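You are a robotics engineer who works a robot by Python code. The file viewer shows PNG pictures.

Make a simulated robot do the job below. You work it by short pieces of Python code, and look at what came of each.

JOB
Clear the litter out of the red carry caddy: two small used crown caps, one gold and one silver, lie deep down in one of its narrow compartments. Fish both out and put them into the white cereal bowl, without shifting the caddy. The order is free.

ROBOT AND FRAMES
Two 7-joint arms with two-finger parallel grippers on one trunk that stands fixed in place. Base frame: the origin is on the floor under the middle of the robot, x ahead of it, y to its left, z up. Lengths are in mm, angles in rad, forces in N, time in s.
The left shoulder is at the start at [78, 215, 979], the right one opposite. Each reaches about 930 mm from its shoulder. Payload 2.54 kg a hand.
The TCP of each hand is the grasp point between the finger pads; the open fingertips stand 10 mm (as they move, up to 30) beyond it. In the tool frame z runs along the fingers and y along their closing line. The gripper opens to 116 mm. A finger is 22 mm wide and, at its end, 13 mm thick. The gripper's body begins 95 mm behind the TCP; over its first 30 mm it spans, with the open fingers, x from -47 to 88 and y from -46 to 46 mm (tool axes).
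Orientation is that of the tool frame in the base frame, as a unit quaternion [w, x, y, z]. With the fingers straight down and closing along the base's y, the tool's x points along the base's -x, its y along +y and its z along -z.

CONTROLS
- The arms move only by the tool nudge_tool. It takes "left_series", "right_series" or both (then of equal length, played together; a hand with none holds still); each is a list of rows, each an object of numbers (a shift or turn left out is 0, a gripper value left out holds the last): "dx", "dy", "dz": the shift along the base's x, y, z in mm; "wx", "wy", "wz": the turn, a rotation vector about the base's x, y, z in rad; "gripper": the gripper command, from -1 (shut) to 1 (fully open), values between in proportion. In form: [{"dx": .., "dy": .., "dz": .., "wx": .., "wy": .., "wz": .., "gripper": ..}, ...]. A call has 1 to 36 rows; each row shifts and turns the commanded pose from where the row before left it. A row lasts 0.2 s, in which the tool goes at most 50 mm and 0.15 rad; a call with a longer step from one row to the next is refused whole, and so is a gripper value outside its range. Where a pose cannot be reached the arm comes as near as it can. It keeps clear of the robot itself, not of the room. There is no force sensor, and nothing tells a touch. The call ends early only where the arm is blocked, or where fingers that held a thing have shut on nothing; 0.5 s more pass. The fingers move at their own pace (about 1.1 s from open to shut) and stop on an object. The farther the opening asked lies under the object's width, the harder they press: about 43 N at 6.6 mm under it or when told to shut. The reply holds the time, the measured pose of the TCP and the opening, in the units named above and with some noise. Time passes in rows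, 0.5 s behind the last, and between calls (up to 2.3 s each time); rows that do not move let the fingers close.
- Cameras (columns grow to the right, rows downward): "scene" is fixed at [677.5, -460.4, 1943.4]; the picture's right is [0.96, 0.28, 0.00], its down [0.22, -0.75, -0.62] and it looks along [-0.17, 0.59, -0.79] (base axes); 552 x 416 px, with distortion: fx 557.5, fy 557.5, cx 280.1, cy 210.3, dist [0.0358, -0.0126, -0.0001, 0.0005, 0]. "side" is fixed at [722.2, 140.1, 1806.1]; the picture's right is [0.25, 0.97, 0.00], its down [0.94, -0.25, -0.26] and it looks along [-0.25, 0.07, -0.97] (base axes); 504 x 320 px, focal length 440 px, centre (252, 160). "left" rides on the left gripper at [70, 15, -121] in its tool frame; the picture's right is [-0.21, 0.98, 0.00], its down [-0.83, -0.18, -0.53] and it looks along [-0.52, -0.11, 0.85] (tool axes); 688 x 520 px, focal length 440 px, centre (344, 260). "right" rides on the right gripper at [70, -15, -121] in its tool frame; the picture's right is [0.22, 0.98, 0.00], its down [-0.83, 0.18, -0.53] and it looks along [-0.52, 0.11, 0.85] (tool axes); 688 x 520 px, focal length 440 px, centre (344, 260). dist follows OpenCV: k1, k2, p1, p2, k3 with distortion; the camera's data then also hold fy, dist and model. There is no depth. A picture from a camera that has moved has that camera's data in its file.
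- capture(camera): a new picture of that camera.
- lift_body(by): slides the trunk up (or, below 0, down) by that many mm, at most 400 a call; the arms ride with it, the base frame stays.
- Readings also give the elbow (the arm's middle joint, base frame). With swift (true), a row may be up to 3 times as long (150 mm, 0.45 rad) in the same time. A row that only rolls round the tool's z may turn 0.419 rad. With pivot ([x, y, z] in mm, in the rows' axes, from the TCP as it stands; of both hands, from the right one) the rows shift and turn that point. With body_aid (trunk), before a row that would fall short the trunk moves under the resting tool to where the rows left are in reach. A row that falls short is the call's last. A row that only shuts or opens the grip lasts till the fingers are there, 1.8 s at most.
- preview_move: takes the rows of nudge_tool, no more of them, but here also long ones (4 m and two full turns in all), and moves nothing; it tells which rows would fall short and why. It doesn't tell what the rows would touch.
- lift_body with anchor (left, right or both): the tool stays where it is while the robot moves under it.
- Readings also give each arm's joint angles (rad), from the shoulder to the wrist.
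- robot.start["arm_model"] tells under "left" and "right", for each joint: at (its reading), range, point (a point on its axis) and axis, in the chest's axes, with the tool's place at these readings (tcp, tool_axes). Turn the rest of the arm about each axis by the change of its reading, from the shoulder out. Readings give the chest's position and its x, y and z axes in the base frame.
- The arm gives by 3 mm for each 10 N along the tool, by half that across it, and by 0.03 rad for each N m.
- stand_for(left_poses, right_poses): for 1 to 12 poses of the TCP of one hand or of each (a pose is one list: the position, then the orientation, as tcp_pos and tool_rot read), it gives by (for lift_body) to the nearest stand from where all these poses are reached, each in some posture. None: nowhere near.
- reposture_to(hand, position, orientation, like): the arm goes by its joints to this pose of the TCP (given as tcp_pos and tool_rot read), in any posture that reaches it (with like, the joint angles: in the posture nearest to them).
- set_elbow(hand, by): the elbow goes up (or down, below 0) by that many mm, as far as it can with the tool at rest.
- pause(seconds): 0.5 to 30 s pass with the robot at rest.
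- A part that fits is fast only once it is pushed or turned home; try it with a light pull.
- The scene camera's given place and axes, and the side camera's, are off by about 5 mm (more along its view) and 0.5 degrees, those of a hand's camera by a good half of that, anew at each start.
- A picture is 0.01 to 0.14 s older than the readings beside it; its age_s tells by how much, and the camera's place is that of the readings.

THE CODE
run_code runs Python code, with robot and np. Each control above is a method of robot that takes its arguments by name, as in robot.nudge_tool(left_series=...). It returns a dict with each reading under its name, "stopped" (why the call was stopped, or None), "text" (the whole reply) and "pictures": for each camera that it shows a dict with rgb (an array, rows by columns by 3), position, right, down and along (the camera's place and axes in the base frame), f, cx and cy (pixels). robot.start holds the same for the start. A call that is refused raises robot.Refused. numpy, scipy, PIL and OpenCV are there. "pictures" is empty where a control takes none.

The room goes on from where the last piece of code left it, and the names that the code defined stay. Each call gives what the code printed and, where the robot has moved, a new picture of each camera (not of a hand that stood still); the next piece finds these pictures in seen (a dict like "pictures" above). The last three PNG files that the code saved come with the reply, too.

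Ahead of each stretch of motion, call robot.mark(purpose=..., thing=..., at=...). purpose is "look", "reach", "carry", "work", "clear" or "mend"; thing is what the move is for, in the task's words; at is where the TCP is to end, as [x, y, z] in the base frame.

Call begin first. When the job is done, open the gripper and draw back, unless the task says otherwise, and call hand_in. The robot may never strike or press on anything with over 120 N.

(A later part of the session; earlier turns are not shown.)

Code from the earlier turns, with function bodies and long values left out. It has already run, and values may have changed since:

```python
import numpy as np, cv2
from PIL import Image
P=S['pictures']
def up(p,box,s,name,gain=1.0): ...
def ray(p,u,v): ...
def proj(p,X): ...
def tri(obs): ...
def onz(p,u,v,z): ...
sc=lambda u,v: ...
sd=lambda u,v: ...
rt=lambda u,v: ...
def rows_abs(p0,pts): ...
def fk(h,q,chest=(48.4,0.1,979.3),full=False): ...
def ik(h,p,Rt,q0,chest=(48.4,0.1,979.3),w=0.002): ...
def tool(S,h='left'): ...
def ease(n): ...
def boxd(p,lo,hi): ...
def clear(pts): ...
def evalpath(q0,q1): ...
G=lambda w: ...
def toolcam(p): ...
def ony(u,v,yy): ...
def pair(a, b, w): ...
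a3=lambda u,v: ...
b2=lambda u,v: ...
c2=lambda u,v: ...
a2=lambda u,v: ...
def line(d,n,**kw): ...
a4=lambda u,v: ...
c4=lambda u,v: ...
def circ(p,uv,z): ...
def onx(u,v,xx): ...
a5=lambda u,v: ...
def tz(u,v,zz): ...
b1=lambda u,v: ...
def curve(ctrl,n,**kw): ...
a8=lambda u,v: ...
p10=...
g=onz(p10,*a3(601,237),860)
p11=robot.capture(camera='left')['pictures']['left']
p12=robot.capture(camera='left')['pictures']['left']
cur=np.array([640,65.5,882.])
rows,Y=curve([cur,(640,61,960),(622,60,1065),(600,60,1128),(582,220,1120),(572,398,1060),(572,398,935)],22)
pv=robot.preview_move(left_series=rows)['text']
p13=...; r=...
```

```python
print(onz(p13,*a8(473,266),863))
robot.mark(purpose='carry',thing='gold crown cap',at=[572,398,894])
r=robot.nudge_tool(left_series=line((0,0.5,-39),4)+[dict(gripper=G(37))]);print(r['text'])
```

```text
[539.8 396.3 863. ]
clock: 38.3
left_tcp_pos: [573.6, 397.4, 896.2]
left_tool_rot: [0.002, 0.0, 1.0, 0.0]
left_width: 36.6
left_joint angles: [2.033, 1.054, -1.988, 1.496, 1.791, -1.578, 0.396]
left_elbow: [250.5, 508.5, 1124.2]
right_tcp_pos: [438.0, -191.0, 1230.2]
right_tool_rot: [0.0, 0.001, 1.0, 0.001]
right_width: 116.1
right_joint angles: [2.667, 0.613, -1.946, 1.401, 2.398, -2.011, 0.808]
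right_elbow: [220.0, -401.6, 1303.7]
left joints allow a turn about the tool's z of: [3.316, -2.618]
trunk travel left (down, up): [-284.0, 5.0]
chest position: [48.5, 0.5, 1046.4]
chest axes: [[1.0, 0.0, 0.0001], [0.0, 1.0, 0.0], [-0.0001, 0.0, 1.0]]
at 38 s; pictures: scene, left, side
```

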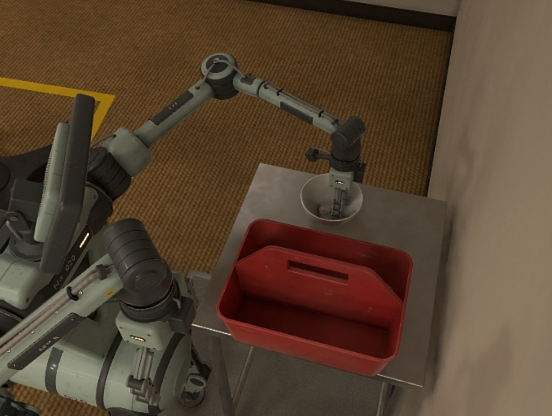

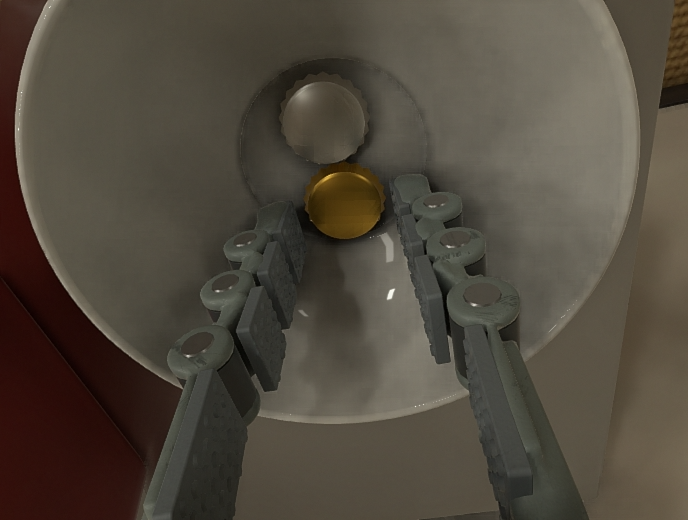

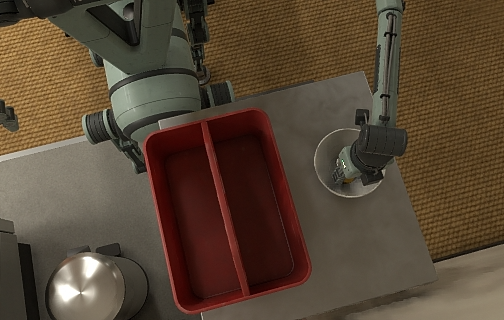

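```python
rows,Y=curve([(572,398.5,896),(570,398,1020),(500,390,1085)],7)
for i,rw in enumerate(rows):
    if i>=3: rw['gripper']=1
pv=robot.preview_move(left_series=rows)['text'];print(pv,Y.round())
if 'would fall short' not in pv:
    robot.mark(purpose='clear',thing='white cereal bowl',at=[500,390,1085])
    r=robot.nudge_tool(left_series=rows);print(r['text'])
    s=robot.capture(camera='side')['pictures']['side']
    Image.fromarray(cv2.resize(np.hstack([P['side']['rgb'][90:320,130:400],s['rgb'][90:320,130:400]]),None,fx=3,fy=3,interpolation=cv2.INTER_CUBIC)).save('a.png')
    g=lambda p:cv2.cvtColor(np.asarray(p['rgb']).astype(np.uint8),cv2.COLOR_RGB2GRAY)[105:318,140:312].astype(np.float32)
    print('caddy shift px',cv2.phaseCorrelate(g(P['side']),g(s),cv2.createHanningWindow((172,213),cv2.CV_32F)))
```

```text
every row is in reach [[ 572.  398.  896.]
 [ 572.  398.  910.]
 [ 569.  398.  939.]
 [ 561.  397.  979.]
 [ 548.  396. 1017.]
 [ 528.  393. 1053.]
 [ 510.  391. 1075.]
 [ 500.  390. 1085.]]
clock: 40.2
left_tcp_pos: [501.1, 385.9, 1085.6]
left_tool_rot: [0.002, 0.0, 1.0, 0.001]
left_width: 115.5
left_joint angles: [2.389, 1.047, -1.916, 1.506, 1.946, -1.965, 0.464]
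left_elbow: [213.9, 510.8, 1187.5]
right_tcp_pos: [438.0, -190.8, 1230.3]
right_tool_rot: [0.0, 0.001, 1.0, 0.001]
right_width: 116.1
right_joint angles: [2.667, 0.614, -1.946, 1.408, 2.396, -2.007, 0.812]
right_elbow: [218.1, -399.9, 1308.3]
left joints allow a turn about the tool's z of: [3.491, -2.618]
trunk travel left (down, up): [-284.0, 5.0]
chest position: [47.9, 1.1, 1047.9]
chest axes: [[1.0, 0.0, 0.0002], [0.0, 1.0, -0.0001], [-0.0002, 0.0001, 1.0]]
caddy shift px ((-0.07938301102643663, -0.0536925553098655), 0.3020550846072381)
at 40 s; pictures: scene, left, side, a.png
```

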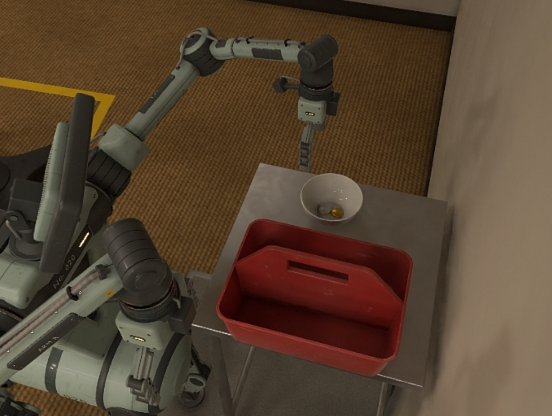

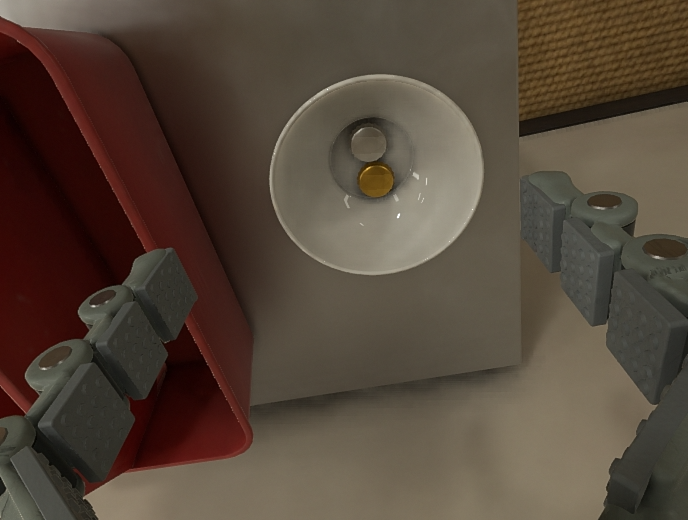

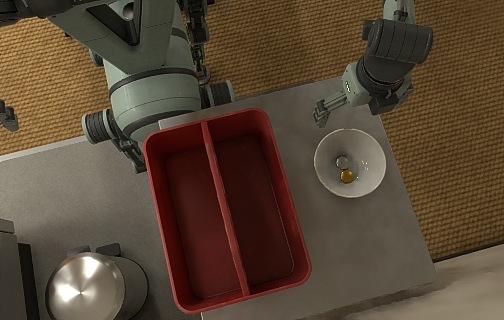

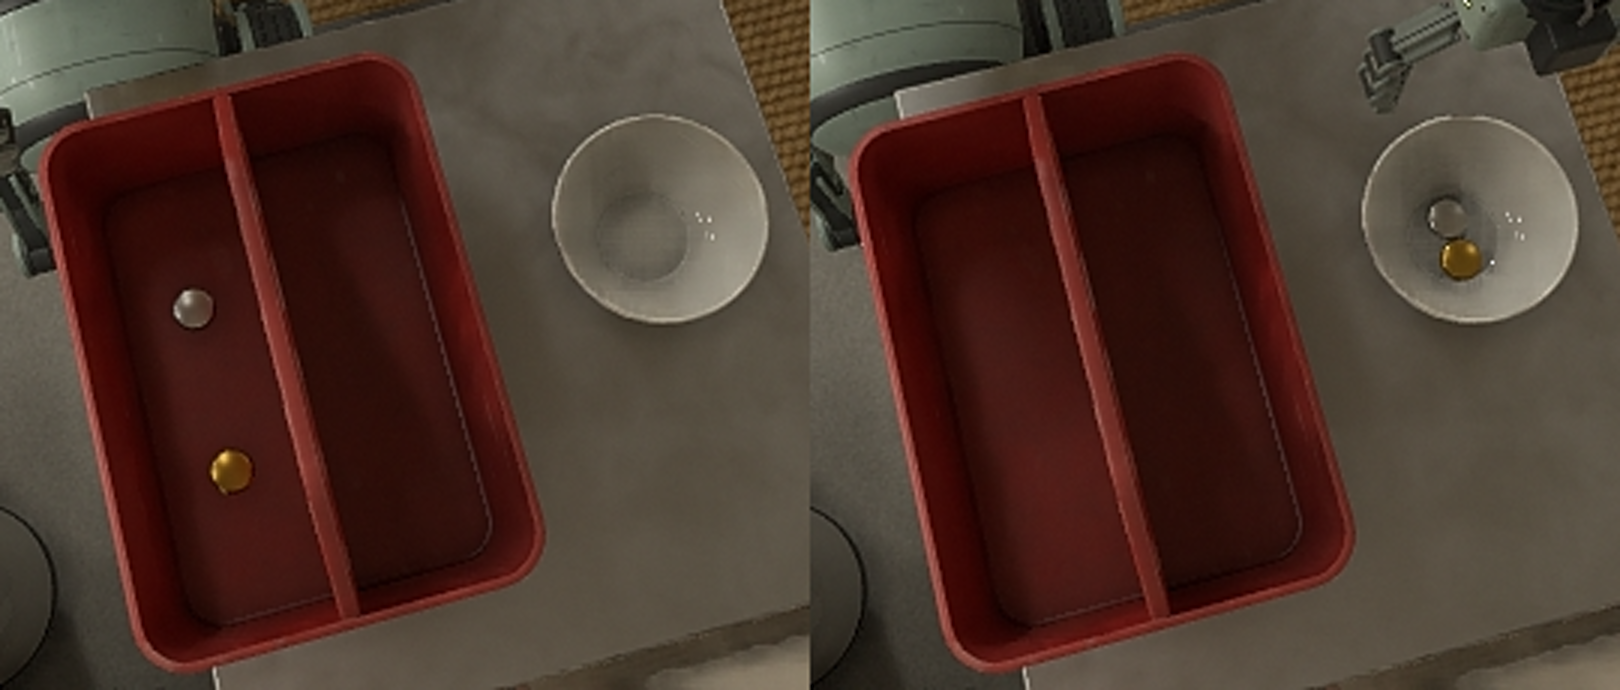

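Request:
hand_in()

```text
Handed in.
```

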